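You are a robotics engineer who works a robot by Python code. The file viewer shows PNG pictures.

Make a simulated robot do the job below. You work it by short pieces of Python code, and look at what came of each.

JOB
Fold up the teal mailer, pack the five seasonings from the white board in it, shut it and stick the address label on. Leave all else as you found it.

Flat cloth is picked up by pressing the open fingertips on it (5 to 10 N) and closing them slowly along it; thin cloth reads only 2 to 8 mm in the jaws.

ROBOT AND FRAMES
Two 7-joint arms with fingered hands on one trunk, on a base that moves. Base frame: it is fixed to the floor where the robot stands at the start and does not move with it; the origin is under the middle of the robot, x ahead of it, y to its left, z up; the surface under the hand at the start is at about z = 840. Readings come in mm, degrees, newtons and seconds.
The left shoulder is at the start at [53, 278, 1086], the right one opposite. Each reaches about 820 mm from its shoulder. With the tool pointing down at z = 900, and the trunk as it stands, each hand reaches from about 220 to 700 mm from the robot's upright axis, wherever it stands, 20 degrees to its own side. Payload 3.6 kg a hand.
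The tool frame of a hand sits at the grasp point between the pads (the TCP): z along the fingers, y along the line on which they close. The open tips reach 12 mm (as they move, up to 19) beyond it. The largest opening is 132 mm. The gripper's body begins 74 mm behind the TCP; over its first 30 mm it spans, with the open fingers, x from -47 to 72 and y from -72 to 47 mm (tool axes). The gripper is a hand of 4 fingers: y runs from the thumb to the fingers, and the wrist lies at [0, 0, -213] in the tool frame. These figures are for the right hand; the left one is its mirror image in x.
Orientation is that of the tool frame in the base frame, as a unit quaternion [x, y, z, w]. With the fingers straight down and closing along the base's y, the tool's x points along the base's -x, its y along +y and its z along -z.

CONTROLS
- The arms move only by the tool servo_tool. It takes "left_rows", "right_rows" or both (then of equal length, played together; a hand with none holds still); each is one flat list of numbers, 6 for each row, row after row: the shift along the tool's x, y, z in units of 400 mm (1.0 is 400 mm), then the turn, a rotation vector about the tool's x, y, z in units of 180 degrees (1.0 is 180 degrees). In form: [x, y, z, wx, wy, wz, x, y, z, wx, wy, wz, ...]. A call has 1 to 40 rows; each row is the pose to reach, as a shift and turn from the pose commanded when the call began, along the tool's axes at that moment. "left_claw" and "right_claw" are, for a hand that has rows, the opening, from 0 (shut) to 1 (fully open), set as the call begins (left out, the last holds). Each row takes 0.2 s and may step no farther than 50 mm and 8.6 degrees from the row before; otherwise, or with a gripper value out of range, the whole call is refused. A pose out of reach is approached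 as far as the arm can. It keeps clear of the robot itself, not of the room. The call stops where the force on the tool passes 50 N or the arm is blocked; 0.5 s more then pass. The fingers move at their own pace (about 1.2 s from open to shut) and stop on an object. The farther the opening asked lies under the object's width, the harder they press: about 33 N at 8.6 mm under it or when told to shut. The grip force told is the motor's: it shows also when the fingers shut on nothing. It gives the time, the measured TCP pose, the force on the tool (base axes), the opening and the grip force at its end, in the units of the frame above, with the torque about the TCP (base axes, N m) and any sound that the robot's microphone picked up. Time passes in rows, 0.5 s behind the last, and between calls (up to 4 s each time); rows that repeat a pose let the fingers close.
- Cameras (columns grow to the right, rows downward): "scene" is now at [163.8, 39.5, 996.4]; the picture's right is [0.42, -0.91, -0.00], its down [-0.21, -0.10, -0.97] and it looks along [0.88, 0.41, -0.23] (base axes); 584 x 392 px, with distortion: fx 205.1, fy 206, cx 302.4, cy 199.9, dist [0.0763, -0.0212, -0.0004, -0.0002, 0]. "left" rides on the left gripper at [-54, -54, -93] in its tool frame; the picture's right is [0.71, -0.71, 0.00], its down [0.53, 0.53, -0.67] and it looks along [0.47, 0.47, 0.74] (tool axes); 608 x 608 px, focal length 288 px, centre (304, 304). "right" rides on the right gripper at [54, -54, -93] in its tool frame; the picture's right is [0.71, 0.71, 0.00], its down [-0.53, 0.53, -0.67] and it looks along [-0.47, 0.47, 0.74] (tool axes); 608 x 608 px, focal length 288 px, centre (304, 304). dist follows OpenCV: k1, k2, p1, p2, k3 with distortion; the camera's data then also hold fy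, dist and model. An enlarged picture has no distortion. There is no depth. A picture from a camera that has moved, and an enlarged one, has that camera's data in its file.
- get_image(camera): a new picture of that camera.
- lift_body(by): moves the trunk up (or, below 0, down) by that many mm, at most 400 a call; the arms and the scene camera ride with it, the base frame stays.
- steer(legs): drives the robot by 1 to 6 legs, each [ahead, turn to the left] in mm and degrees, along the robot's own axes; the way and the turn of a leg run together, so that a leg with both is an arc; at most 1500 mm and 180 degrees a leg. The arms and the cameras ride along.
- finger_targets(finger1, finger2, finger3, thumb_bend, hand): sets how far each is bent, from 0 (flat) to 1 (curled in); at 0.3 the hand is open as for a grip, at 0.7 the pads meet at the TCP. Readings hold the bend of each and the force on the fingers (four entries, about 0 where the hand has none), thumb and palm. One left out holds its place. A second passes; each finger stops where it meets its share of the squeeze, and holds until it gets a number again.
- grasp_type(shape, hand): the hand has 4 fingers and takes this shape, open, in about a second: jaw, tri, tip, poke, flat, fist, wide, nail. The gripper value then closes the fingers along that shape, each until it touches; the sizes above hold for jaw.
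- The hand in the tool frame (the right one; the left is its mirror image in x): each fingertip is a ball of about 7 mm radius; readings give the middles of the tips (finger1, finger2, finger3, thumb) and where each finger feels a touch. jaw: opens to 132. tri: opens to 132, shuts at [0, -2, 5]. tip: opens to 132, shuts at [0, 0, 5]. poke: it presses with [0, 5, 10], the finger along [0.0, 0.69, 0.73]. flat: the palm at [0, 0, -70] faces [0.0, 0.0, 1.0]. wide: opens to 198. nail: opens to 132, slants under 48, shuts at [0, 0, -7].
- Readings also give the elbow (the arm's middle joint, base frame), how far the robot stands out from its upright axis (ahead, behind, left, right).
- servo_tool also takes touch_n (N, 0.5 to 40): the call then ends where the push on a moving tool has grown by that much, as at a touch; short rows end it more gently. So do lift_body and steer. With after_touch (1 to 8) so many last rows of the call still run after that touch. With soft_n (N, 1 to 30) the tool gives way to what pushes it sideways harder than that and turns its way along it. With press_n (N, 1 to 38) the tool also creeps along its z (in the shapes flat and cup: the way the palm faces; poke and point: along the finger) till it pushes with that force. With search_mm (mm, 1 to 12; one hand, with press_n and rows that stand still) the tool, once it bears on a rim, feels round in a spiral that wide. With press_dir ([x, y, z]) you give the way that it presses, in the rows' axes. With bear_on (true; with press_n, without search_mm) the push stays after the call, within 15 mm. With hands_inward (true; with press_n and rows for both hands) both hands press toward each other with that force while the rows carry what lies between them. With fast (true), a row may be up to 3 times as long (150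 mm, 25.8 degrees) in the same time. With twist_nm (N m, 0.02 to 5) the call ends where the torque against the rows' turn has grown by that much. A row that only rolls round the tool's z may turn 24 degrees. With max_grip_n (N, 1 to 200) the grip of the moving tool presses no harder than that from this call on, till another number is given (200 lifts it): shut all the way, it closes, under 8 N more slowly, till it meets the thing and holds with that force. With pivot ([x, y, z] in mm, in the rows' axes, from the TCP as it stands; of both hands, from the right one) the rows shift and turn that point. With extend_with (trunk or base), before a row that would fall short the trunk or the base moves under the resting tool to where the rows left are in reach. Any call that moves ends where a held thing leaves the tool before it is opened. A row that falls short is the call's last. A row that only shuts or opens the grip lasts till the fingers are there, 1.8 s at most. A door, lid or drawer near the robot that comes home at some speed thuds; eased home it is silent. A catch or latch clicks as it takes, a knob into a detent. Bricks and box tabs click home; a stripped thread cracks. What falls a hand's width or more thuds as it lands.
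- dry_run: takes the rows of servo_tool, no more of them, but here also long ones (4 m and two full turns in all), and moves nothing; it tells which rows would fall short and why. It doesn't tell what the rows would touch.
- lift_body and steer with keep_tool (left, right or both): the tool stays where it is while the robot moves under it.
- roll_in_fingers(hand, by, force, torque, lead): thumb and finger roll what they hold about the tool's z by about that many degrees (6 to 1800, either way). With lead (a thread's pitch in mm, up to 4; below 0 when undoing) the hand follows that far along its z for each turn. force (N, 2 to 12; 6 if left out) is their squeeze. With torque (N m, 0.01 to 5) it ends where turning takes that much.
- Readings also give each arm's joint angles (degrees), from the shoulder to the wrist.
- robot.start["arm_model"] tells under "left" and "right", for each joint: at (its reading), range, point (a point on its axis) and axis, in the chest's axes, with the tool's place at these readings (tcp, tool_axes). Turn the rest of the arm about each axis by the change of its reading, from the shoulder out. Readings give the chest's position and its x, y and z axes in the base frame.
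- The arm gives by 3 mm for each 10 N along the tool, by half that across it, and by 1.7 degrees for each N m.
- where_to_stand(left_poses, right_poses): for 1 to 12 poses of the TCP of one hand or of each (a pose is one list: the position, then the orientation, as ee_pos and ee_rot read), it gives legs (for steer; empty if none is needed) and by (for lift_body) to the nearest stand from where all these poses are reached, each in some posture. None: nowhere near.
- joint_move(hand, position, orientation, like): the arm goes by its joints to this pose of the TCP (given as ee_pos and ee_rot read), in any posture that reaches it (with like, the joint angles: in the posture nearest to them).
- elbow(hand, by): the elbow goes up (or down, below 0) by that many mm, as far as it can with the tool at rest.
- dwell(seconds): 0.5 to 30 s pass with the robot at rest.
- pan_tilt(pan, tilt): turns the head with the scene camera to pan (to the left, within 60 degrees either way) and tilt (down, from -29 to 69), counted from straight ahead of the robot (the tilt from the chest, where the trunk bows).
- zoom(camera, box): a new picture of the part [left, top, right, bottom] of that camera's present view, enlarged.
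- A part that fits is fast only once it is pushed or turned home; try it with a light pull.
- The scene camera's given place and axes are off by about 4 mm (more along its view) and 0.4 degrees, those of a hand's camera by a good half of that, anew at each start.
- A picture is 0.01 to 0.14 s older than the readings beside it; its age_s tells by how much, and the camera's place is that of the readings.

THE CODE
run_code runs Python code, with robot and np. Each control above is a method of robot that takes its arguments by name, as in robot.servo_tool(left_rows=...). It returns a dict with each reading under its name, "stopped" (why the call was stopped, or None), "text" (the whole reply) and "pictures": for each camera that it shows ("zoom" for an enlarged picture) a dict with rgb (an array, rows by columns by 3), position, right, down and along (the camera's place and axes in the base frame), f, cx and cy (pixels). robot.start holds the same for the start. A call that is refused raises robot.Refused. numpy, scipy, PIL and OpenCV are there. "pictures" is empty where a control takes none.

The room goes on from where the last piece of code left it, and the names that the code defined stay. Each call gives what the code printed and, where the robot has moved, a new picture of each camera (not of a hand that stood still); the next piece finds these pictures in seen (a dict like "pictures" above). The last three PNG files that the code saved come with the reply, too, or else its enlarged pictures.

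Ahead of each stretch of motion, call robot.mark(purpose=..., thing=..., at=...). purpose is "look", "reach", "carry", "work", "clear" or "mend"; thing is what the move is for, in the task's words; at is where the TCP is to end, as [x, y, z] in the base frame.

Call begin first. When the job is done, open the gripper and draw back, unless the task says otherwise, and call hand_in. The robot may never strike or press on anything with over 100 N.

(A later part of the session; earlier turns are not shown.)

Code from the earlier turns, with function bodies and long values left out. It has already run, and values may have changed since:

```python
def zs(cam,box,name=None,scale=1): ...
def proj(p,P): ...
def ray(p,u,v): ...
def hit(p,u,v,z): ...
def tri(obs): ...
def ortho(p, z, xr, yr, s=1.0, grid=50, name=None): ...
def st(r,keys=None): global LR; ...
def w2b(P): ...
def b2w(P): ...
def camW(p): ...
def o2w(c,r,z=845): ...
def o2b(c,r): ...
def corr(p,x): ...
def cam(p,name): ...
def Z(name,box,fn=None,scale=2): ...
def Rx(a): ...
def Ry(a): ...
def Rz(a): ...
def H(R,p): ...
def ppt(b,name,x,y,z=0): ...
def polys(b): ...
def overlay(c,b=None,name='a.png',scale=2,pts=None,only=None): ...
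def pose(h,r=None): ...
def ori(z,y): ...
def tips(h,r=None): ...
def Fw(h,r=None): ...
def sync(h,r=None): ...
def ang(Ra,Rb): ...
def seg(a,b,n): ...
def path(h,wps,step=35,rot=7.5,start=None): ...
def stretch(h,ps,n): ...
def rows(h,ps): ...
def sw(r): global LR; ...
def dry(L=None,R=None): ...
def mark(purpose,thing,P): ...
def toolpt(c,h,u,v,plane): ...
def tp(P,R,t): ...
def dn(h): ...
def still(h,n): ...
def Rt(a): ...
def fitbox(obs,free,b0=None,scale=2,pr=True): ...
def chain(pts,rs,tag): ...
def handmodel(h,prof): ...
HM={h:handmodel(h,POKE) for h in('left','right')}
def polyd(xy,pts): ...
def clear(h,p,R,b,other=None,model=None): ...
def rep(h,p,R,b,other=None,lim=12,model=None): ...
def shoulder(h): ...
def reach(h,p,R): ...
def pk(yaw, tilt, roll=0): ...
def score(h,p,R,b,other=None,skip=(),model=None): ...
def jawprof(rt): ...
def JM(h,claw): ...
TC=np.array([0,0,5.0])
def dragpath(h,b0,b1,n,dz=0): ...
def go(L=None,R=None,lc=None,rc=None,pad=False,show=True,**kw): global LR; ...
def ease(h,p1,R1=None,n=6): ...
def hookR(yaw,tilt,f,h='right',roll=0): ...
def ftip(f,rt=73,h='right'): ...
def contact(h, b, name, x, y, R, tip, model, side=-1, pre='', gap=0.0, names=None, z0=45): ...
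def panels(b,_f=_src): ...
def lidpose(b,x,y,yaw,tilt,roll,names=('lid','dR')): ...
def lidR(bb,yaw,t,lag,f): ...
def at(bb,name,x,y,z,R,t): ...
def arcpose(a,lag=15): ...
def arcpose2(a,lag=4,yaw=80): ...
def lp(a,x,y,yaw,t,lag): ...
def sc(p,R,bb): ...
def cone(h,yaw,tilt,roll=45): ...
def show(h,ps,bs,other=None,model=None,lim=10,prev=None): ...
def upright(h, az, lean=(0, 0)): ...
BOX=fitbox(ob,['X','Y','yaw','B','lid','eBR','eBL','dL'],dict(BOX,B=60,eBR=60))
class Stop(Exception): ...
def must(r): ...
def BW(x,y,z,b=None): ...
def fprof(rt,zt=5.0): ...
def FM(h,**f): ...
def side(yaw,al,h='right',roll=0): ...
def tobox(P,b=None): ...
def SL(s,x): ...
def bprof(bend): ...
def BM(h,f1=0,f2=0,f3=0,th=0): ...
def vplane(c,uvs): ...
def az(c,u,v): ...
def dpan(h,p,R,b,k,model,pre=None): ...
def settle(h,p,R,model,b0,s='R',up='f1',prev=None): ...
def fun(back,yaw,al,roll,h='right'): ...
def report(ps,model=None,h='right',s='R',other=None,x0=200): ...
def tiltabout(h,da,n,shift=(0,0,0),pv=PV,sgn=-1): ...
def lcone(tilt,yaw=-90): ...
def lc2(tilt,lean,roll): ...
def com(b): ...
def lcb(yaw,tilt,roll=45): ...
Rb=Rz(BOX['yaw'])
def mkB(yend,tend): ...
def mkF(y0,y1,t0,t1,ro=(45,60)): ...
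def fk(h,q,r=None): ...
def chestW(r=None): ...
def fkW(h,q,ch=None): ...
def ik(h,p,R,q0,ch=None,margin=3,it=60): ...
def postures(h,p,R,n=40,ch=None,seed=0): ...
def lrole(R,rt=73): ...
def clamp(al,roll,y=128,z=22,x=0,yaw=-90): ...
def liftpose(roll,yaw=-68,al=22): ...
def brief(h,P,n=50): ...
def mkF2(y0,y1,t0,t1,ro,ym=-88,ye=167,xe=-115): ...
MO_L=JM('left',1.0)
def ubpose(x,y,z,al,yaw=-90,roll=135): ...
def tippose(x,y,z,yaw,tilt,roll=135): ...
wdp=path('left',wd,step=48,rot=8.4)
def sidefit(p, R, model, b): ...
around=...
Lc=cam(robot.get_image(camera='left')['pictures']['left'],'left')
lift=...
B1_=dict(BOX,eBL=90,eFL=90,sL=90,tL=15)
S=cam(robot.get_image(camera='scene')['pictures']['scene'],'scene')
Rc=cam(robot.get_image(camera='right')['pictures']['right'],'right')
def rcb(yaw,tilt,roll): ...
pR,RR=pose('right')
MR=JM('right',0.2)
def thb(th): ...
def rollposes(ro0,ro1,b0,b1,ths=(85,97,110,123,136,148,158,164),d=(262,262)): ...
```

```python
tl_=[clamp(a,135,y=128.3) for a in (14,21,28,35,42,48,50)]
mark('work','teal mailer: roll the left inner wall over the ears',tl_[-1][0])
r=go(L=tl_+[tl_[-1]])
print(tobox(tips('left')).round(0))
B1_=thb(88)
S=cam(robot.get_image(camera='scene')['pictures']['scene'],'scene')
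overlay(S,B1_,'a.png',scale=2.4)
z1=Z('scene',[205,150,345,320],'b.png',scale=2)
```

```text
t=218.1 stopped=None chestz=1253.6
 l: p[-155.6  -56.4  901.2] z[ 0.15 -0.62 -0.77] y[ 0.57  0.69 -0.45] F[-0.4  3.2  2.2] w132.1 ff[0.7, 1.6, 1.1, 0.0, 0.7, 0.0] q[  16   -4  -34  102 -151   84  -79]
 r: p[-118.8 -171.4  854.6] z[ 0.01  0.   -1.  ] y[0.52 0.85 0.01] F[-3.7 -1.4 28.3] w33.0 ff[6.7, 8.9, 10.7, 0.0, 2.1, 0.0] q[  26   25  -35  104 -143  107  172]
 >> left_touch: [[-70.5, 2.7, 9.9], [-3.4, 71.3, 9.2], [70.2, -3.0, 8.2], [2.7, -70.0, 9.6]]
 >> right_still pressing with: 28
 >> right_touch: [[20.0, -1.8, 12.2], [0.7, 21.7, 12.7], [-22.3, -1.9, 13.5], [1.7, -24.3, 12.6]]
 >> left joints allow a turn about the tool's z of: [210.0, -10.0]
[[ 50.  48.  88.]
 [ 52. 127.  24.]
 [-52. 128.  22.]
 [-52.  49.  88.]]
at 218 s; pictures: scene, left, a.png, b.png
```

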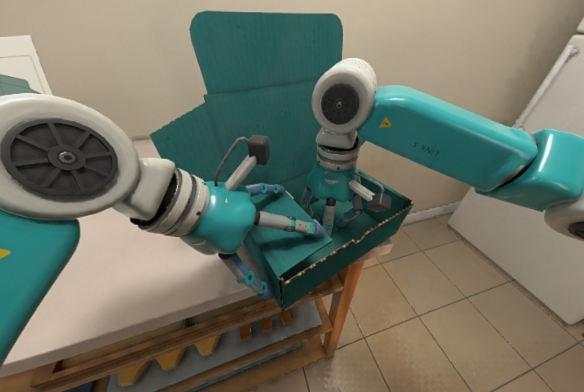

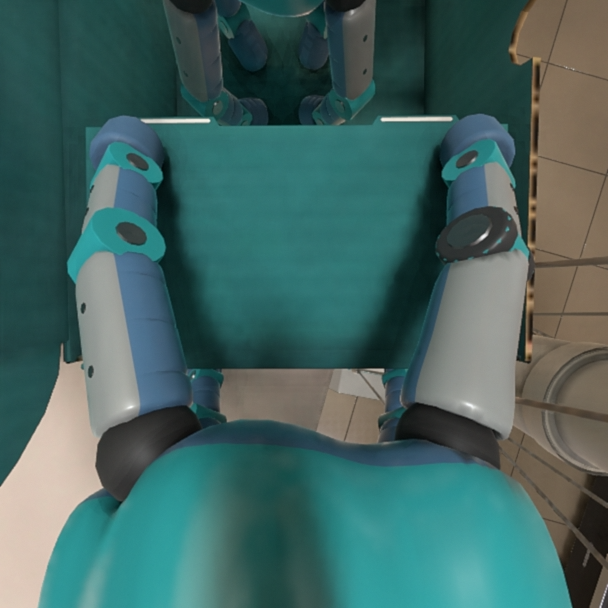

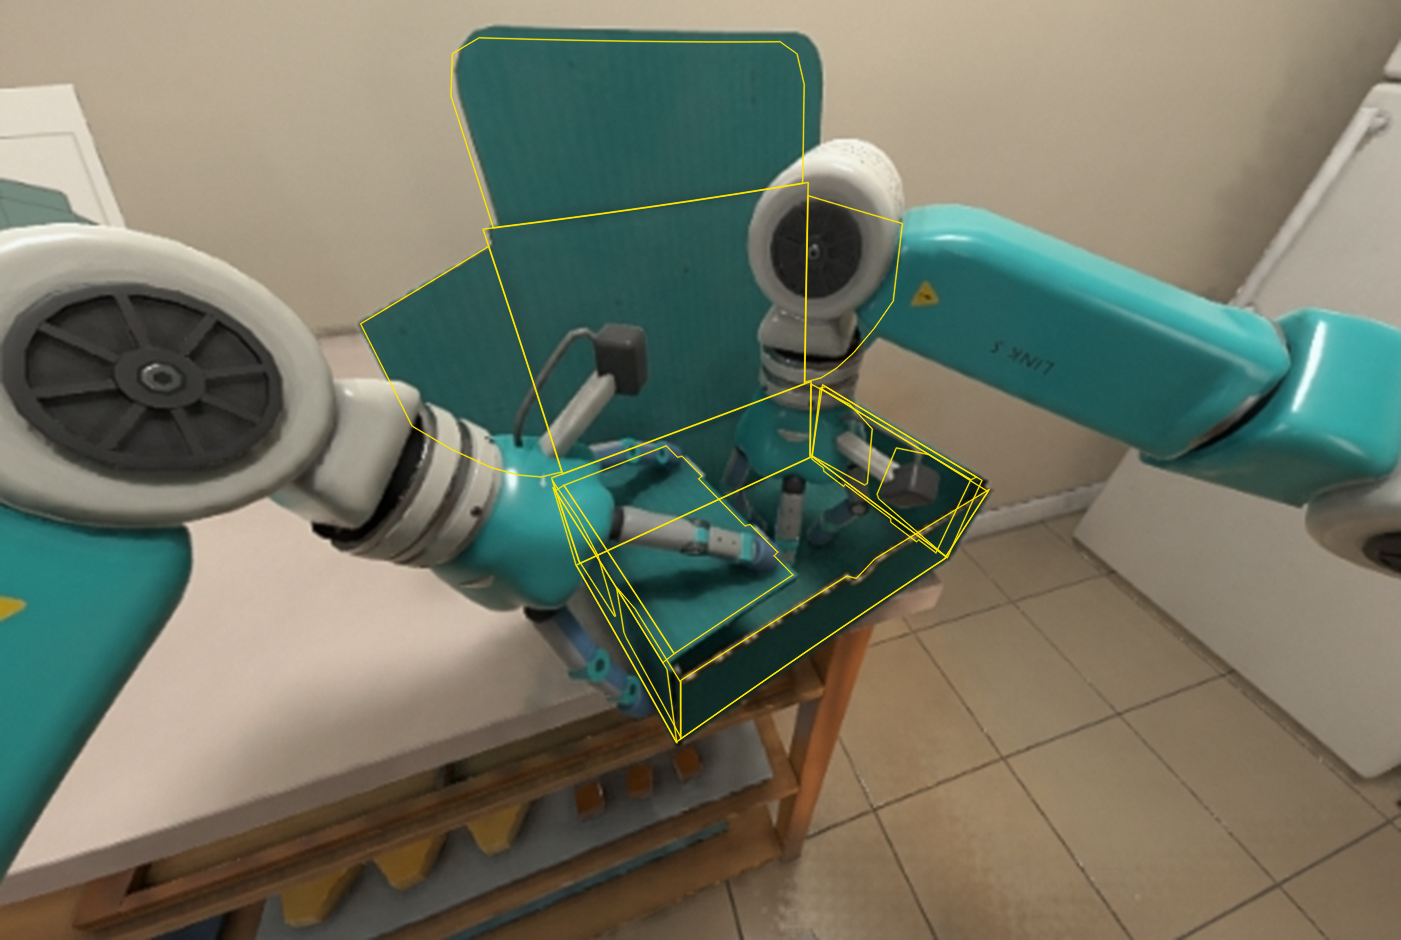

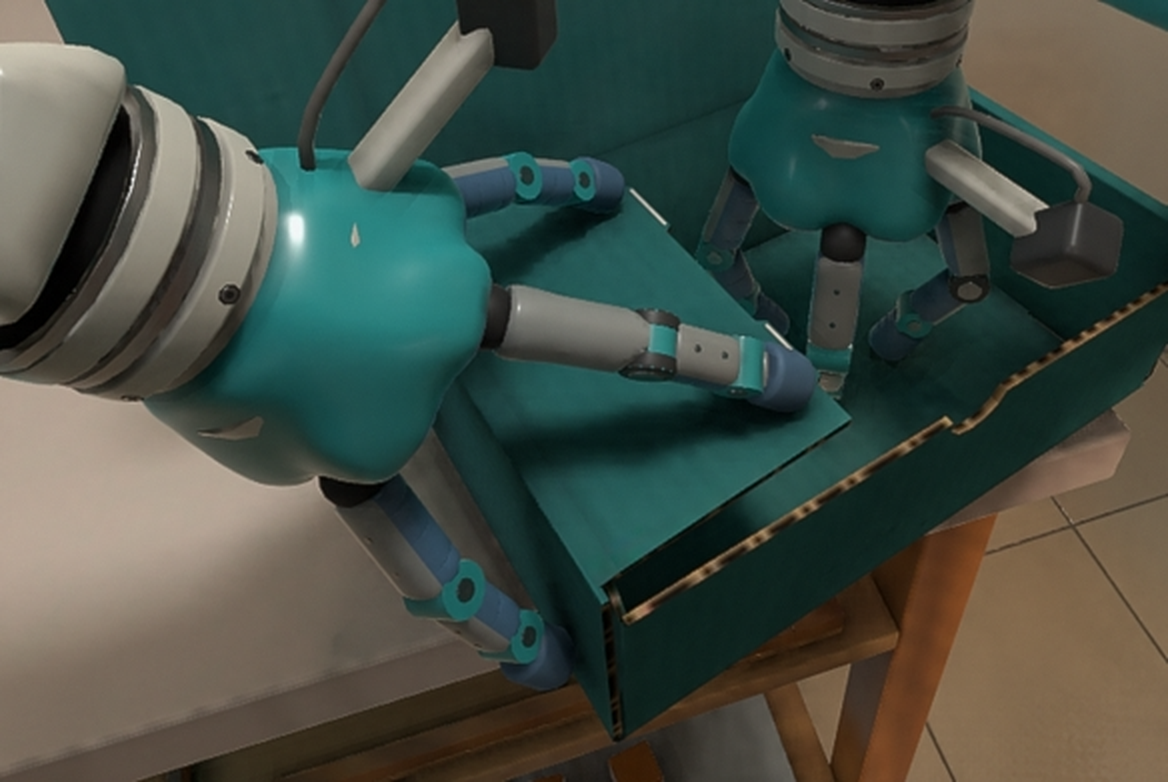

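```python
CL=0.27;rt=7+66*CL;MR=JM('right',CL);TO=np.array([-rt/2,rt/2,5.0])
def rpose(th,beta,d=58,off=8.5,x=0):
    R=rcb(90,beta,-45);return tp(ppt(thb(th),'iL',x,203.4+d,-off),R,TO),R
def rtip(x,y,z,beta,ro):
    R=rcb(90,beta,ro);return tp(BW(x,y,z),R,TC),R
up=[rtip(10,-35,22,0,45),rtip(9,-35,48,2,33),rtip(7,-32,76,5,17),rtip(4,-20,98,9,0),rtip(2,2,109,13,-17),rtip(0,24,108,16,-33),rpose(88,18,off=15)]
upp=path('right',up,step=40,rot=8.45)
PLn=pose('left');HM['left']=MO_L
show('right',upp,[thb(88)]*len(upp),PLn,MR,lim=16)
ths=[89,98,108,119,130,141,151,158,163];bet=np.interp(ths,[88,163],[18,38]);als=[50,46,40,33,26,20,15,12,11]
rl=[rpose(t,b) for t,b in zip(ths,bet)];ll=[clamp(a,135,y=128) for a in als]
for (p,R),t,l in zip(rl,ths,ll): print(t,tobox(p+R@TO).round(0),rep('right',p,R,thb(t),l,model=MR,lim=16))
dry(R=upp+rl,L=still('left',len(upp))+ll)
```

```text
[-117. -177.  868.] 27 0 410 base/f1d:13.2 base/f2d:13.2 base/f3d:13.2 base/thd:13.2
[-117. -178.  881.] 13 6 403 
[-118. -178.  894.] 13 6 397 
[-119. -177.  908.] 14 8 390 
[-120. -176.  922.] 14 8 385 
[-122. -172.  930.] 8 6 381 
[-124. -168.  937.] 8 6 378 
[-126. -165.  944.] 8 6 375 
[-128. -158.  948.] 8 6 373 
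[-131. -151.  952.] 8 6 372 
[-133. -144.  955.] 8 6 371 
[-136. -134.  955.] 11 8 370 
[-140. -123.  954.] 11 8 370 
[-141. -116.  946.] 11 6 373 iL/f3d:13.5 iL/f2d:14.7 iL/f1d:15.8
[-143. -109.  937.] 11 6 377 iL/f2d:6.2 iL/f3d:6.2 iL/f1d:8.7 iL/thd:8.7 hand/f3p:12.6 hand/f3m:13.3 hand/f2p:14.0
89 [ 0. 55. 89.] iL/f2d:-0.3 iL/f3d:-0.3 iL/f1d:8.9 iL/thd:8.9 hand/f2p:10.0 hand/f3p:10.0 hand/f2m:10.7
98 [-0. 54. 79.] iL/f2d:-0.3 iL/f3d:-0.3 hand/f2p:7.7 hand/f3p:7.7 hand/f2m:8.4 hand/f3m:8.4 iL/f1d:9.7
108 [-0. 55. 69.] iL/f2d:-0.3 iL/f3d:-0.3 hand/f2p:5.4 hand/f3p:5.4 hand/f2m:6.1 hand/f3m:6.1 iL/f1d:10.7
119 [ 0. 58. 58.] iL/f2d:-0.3 iL/f3d:-0.3 hand/f2p:11.3 hand/f3p:11.3 hand/f2m:12.0 hand/f3m:12.0 iL/f1d:12.4
130 [ 0. 63. 48.] iL/f2d:-0.3 iL/f3d:-0.3 iL/f1d:14.6 iL/thd:14.6
141 [ 0. 70. 39.] iL/f2d:-0.3 iL/f3d:-0.3 base/f1d:11.2 base/thd:11.2 table/f1d:14.2 table/thd:14.2 iL/f2m:15.7
151 [ 0. 77. 32.] iL/f2d:-0.3 iL/f3d:-0.3 base/f1d:2.9 base/thd:2.9 table/f1d:5.9 table/thd:5.9 iL/f2m:14.9
158 [ 0. 83. 28.] base/f1d:-2.1 base/thd:-2.1 iL/f2d:-0.3 iL/f3d:-0.3 table/f1d:0.9 table/thd:0.9 base/f1m:11.3
163 [-0. 88. 25.] base/f1d:-5.2 base/thd:-5.2 table/f1d:-2.2 table/thd:-2.2 iL/f2d:-0.3 iL/f3d:-0.3 base/f1m:8.0
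every row is in reach
left fingertips at the last pose, as now bent (base frame): [[477.0, -107.0, 965.0], [466.0, -89.0, 864.0], [380.0, -146.0, 864.0], [392.0, -163.0, 965.0]]
right fingertips at the last pose, as now bent (base frame): [[447.0, -179.0, 847.0], [432.0, -159.0, 867.0], [459.0, -141.0, 867.0], [473.0, -162.0, 847.0]]
at 218 s; pictures: scene
```

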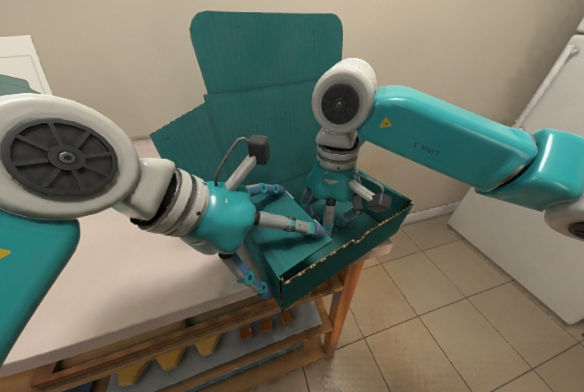

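```python
CL=0.15;rt=7+66*CL;MR=JM('right',CL);TO=np.array([-rt/2,rt/2,5.0])
up=[rtip(10,-35,24,0,45),rtip(9,-35,52,2,37),rtip(8,-34,76,4,29),rtip(6,-27,94,6,21),rtip(5,-16,104,8,13),rtip(4,-4,109,10,5),rtip(3,8,111,12,-3),rtip(2,18,111,13,-11),rtip(1,27,110,15,-19),rtip(0,34,108,16,-27),rtip(0,40,105,17,-35),rpose(88,18,d=56,off=19)]
up[-1]=(up[-1][0],up[-1][1])
upp=path('right',up,step=42,rot=8.55);print(len(upp))
ths=[86,91,99,109,120,131,141,150,157,162];bet=np.interp(ths,[88,162],[18,36]);als=[50,50,46,40,33,26,20,15,12,11]
rl=[rpose(t,b,d=56,off=8.5 if i else 12) for i,(t,b) in enumerate(zip(ths,bet))];ll=[clamp(a,135,y=128) for a in als]
for (p,R),t,l in zip(rl,ths,ll): print(t,tobox(p+R@TO).round(0),rep('right',p,R,thb(t),l,model=MR,lim=12))
mark('reach','teal mailer: left inner wall',upp[-1][0])
must(go(R=upp,rc=0.27))
print(tobox(tips('left')).round(0));print(tobox(tips('right')).round(0))
S=cam(robot.get_image(camera='scene')['pictures']['scene'],'scene')
overlay(S,thb(88),'a.png',scale=2.4)
```

```text
13
86 [ 0. 58. 95.] iL/f1d:-3.7 iL/thd:-3.7 iL/f2d:3.2 iL/f3d:3.2 hand/palm:9.3
91 [-0. 57. 87.] iL/f1d:-3.4 iL/thd:-3.4 iL/f2d:-0.3 iL/f3d:-0.3 hand/f2p:10.8 hand/f3p:10.8 iL/f1m:11.0
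99 [ 0. 56. 78.] iL/f1d:-2.3 iL/thd:-2.3 iL/f2d:-0.3 iL/f3d:-0.3 hand/f2p:10.0 hand/f3p:10.0 hand/f2m:10.7
109 [-0. 57. 68.] iL/f2d:-0.3 iL/f3d:-0.3 iL/f1d:-0.1 iL/thd:-0.1 hand/f2p:9.0 hand/f3p:9.0 hand/f2m:9.7
120 [-0. 60. 58.] iL/f2d:-0.3 iL/f3d:-0.3 iL/f1d:2.8 iL/thd:2.8
131 [ 0. 65. 48.] iL/f2d:-0.3 iL/f3d:-0.3 iL/f1d:5.7 iL/thd:5.7
141 [-0. 71. 40.] iL/f2d:-0.3 iL/f3d:-0.3 iL/f1d:8.3 iL/thd:8.3
150 [-0. 78. 34.] iL/f2d:-0.3 iL/f3d:-0.3 iL/f1d:10.7 iL/thd:10.7
157 [ 0. 83. 30.] iL/f2d:-0.3 iL/f3d:-0.3 base/f1d:7.6 base/thd:7.6 table/f1d:10.6 table/thd:10.6
162 [ 0. 88. 28.] iL/f2d:-0.3 iL/f3d:-0.3 base/f1d:4.7 base/thd:4.7 table/f1d:7.7 table/thd:7.7
t=221.9 stopped=None chestz=1253.9
 l: p[-155.2  -58.1  899.3] z[ 0.14 -0.63 -0.77] y[ 0.57  0.68 -0.45] F[0.6 1.4 1.2] w131.4 ff[0.3, 0.1, 0.1, 0.0, 0.9, 0.1] q[  16   -4  -34  102 -150   84  -79]
 r: p[-145.5 -101.6  943.2] z[-0.07  0.3  -0.95] y[-0.84  0.5   0.22] F[ 0.1  0.5 -0.1] w35.3 ff[0.0, 0.0, 0.0, 0.0, 0.0, 0.0] q[  42   38  -48  114 -111   90  103]
 >> left_touch: [[-69.3, 2.7, 9.7], -, -, [2.6, -70.6, 9.4]]
 >> right joints allow a turn about the tool's z of: [80.0, -280.0]
[[ 50.  47.  86.]
 [ 52. 126.  21.]
 [-52. 126.  20.]
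 [-53.  47.  86.]]
[[-19.  30.  92.]
 [-18.  63. 103.]
 [ 17.  65. 103.]
 [ 16.  30.  91.]]
at 222 s; pictures: scene, right, a.png
```

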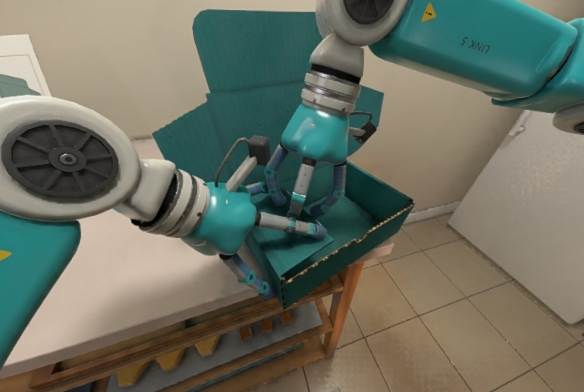

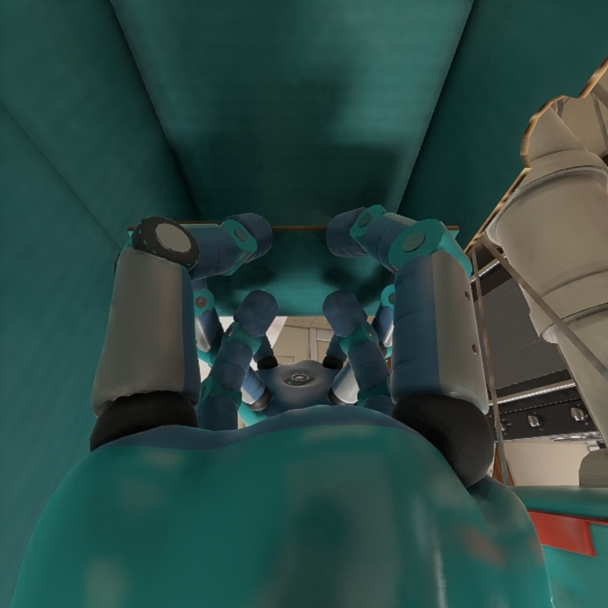

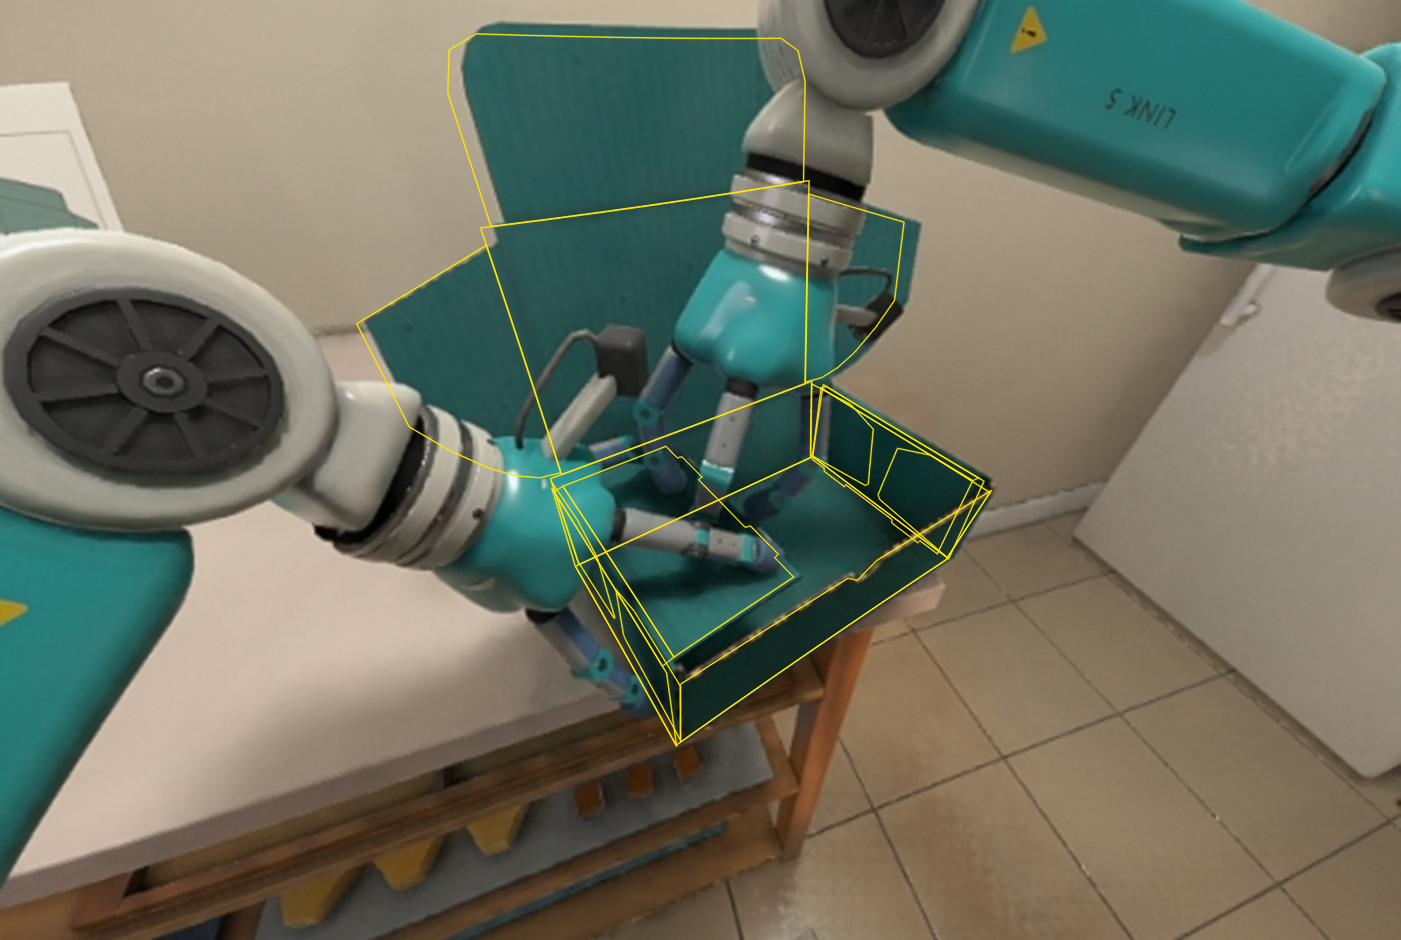

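```python
z1=Z('scene',[235,150,425,320],None)
overlay(z1,thb(88),'a.png',scale=2)
Lc=cam(robot.get_image(camera='left')['pictures']['left'],'left')
overlay(Lc,thb(88),'b.png',scale=2)
Rc=cam(robot.get_image(camera='right')['pictures']['right'],'right')
overlay(Rc,thb(88),'c.png',scale=2)
```

```text
at 222 s; pictures: a.png, b.png, c.png
```

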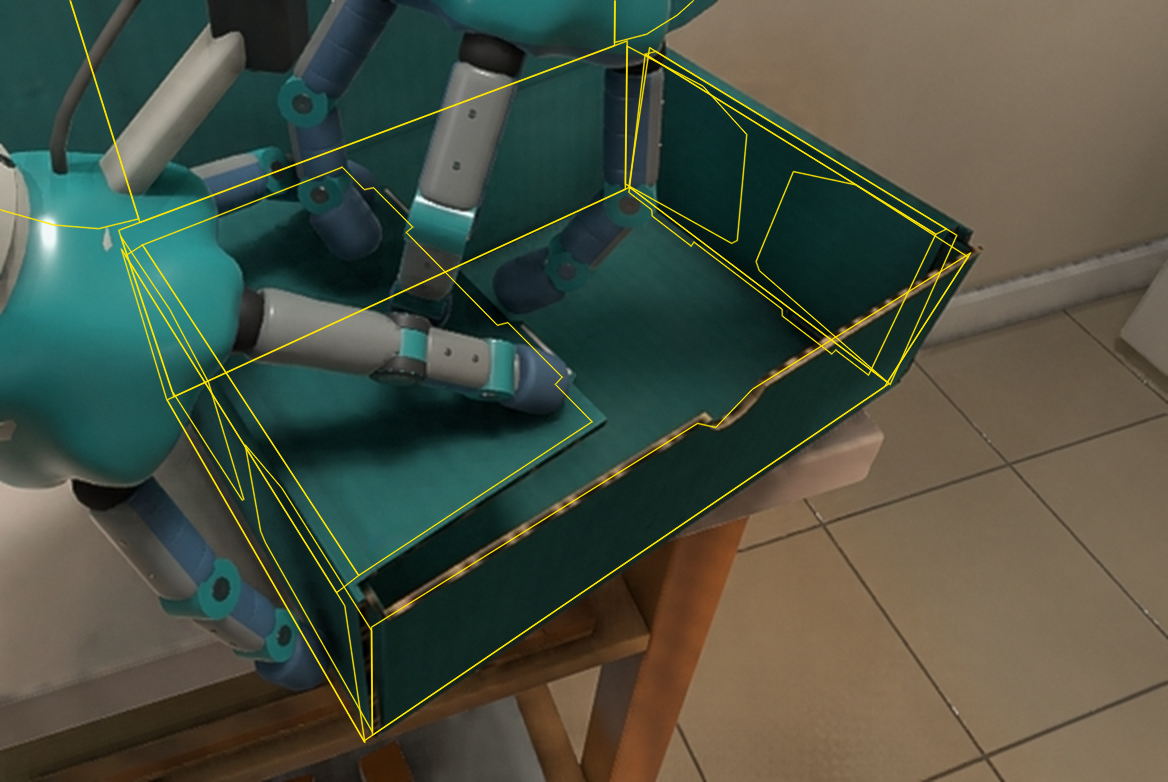

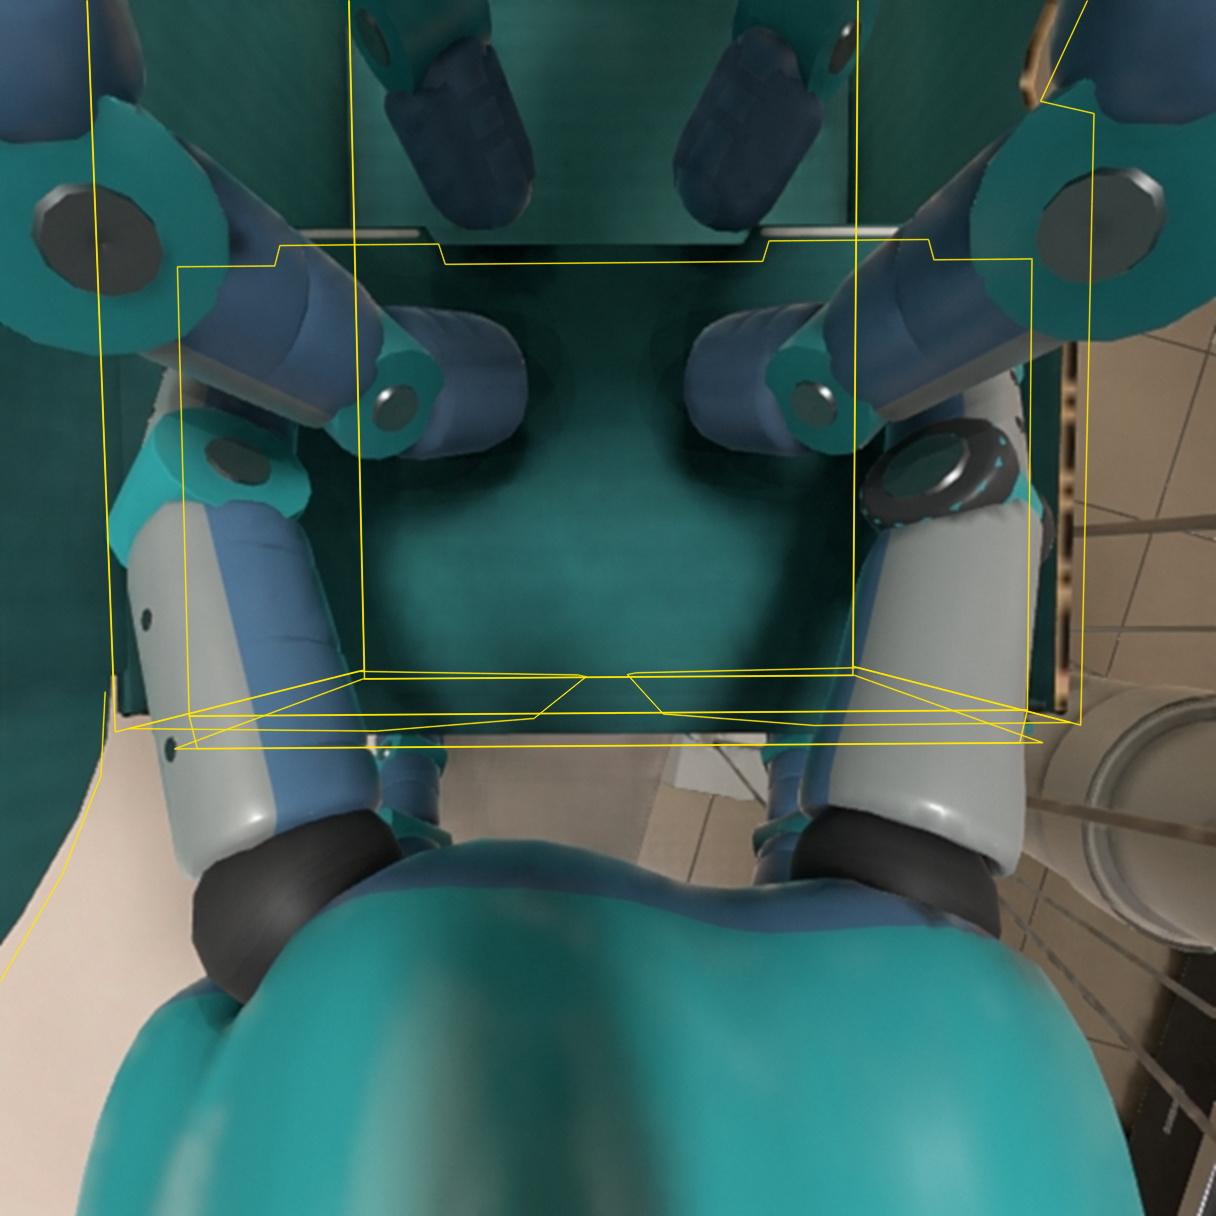

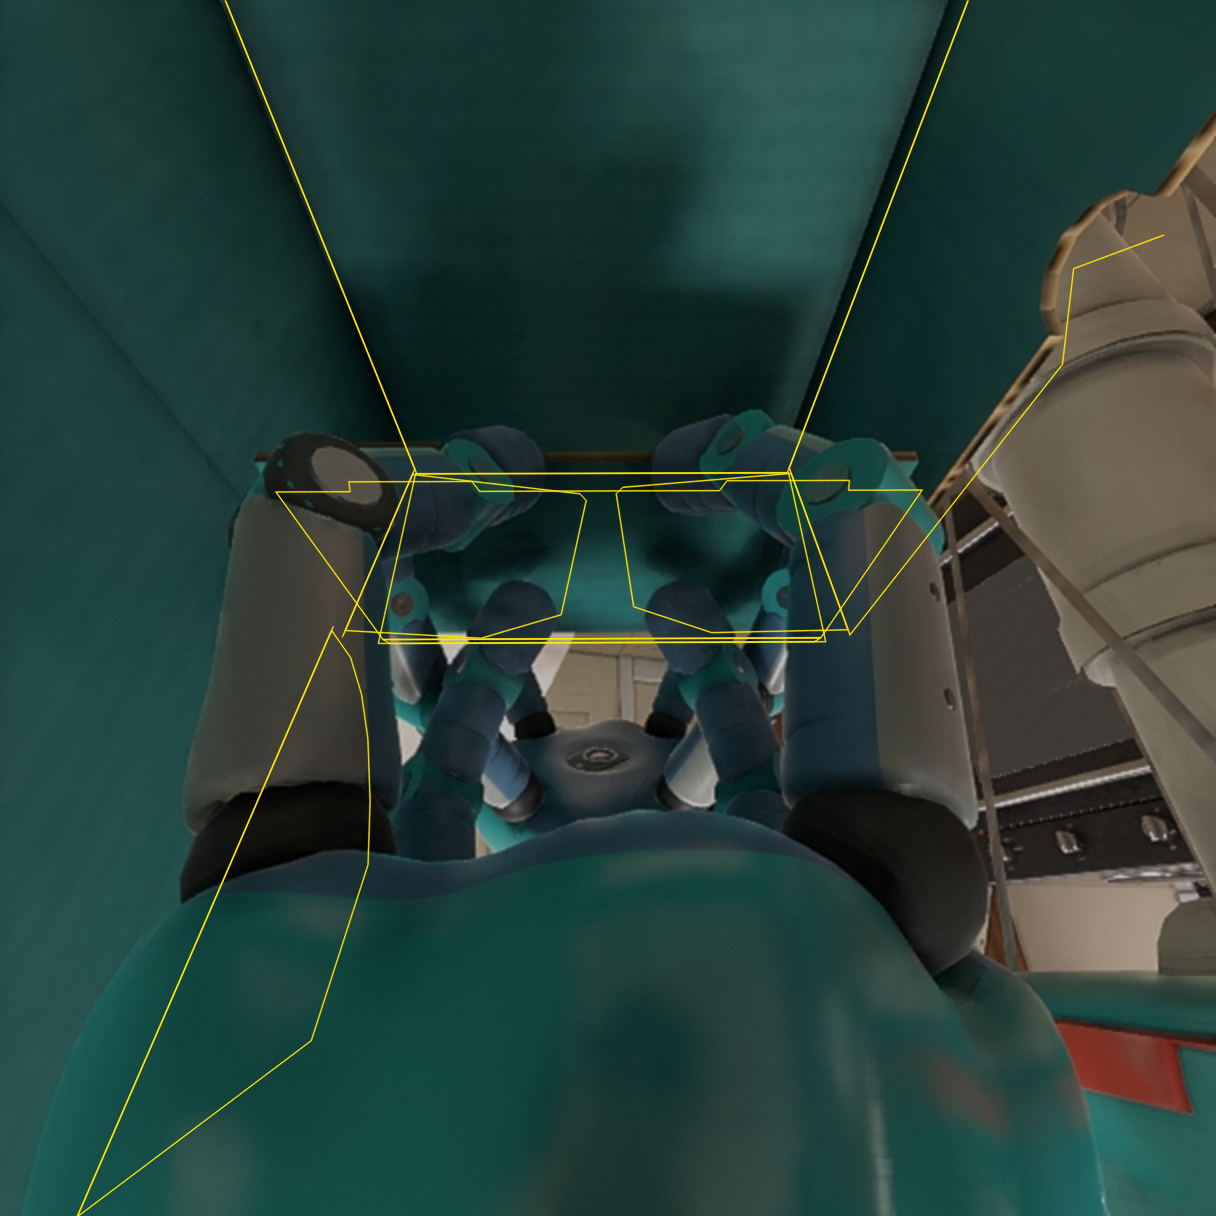

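```python
BOX['X']+=0.7;BOX['Y']-=2.2
ths=[87,92,100,110,121,132,142,151,158,162];bet=np.interp(ths,[88,162],[18,35]);als=[50,50,46,40,33,26,20,15,12,11];ds=np.interp(ths,[100,162],[60,56.5])
rl=[rpose(t,b,d=d,off=8.5 if i else 13) for i,(t,b,d) in enumerate(zip(ths,bet,ds))];ll=[clamp(a,135,y=128) for a in als]
for (p,R),t,l in zip(rl,ths,ll): print(t,tobox(p+R@TO).round(0),rep('right',p,R,thb(t),l,model=MR,lim=9))
mark('work','teal mailer: roll the left inner wall down',rl[-1][0])
r=go(R=rl+[rl[-1]],L=ll+[ll[-1]],rc=0.15)
print(tobox(tips('left')).round(0));print(tobox(tips('right')).round(0))
z1=Z('scene',[235,150,425,320],None)
overlay(z1,thb(162),'a.png',scale=2)
Lc=cam(robot.get_image(camera='left')['pictures']['left'],'left')
overlay(Lc,thb(162),'b.png',scale=2)
Rc=cam(robot.get_image(camera='right')['pictures']['right'],'right')
overlay(Rc,thb(162),'c.png',scale=2)
```

```text
87 [ 0. 54. 96.] iL/f1d:0.7 iL/thd:0.7 iL/f2d:4.2 iL/f3d:4.2
92 [ 0. 53. 85.] iL/f2d:-0.3 iL/f3d:-0.3 iL/f1d:0.7 iL/thd:0.7
100 [ 0. 52. 76.] iL/f2d:-0.3 iL/f3d:-0.3 iL/f1d:1.6 iL/thd:1.6
110 [-0. 54. 66.] iL/f2d:-0.3 iL/f3d:-0.3 iL/f1d:2.9 iL/thd:2.9
121 [-0. 58. 55.] iL/f2d:-0.3 iL/f3d:-0.3 iL/f1d:4.7 iL/thd:4.7
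132 [-0. 64. 46.] iL/f2d:-0.3 iL/f3d:-0.3 iL/f1d:7.0 iL/thd:7.0
142 [ 0. 71. 38.] iL/f2d:-0.3 iL/f3d:-0.3
151 [-0. 78. 33.] iL/f2d:-0.3 iL/f3d:-0.3
158 [ 0. 84. 29.] iL/f2d:-0.3 iL/f3d:-0.3 base/f1d:6.6 base/thd:6.6
162 [ 0. 87. 27.] iL/f2d:-0.3 iL/f3d:-0.3 base/f1d:4.6 base/thd:4.6 table/f1d:7.6 table/thd:7.6
t=223.6 stopped=stopped in row 7 (right hand): the held thing left the tool; the commanded pose is now the measured one chestz=1253.2
 l: p[-156.1  -46.5  909.3] z[ 0.18 -0.82 -0.55] y[ 0.6   0.53 -0.6 ] F[-1.2  0.2 -0.1] w131.7 ff[0.1, 0.2, 0.3, 0.0, 0.0, 0.0] q[   8   -1  -29  105 -137   71  -91]
 r: p[-142.4 -105.7  897.7] z[-0.09  0.42 -0.9 ] y[-0.83  0.46  0.3 ] F[ 1.2 -1.1  0.8] w18.2 ff[0.0, 0.7, 1.2, 0.1, 0.1, 0.0] q[  34   40  -46  110 -111   80   93]
 >> left_touch: [-, -, [70.3, -2.4, 10.8], -]
 >> right_touch: [-, [-4.1, 19.2, 14.1], [-20.3, 4.6, 14.1], -]
 >> left joints allow a turn about the tool's z of: [170.0, -30.0]
 >> right joints allow a turn about the tool's z of: [100.0, -270.0]
 >> stopped in row 7 (right hand): the held thing left the tool; the commanded pose is now the measured one
[[ 52.  70. 107.]
 [ 52. 127.  23.]
 [-51. 128.  21.]
 [-50.  72. 109.]]
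[[-11.  34.  46.]
 [-12.  59.  55.]
 [ 15.  58.  56.]
 [ 13.  35.  46.]]
at 224 s; pictures: scene, right, left, a.png, b.png, c.png
```

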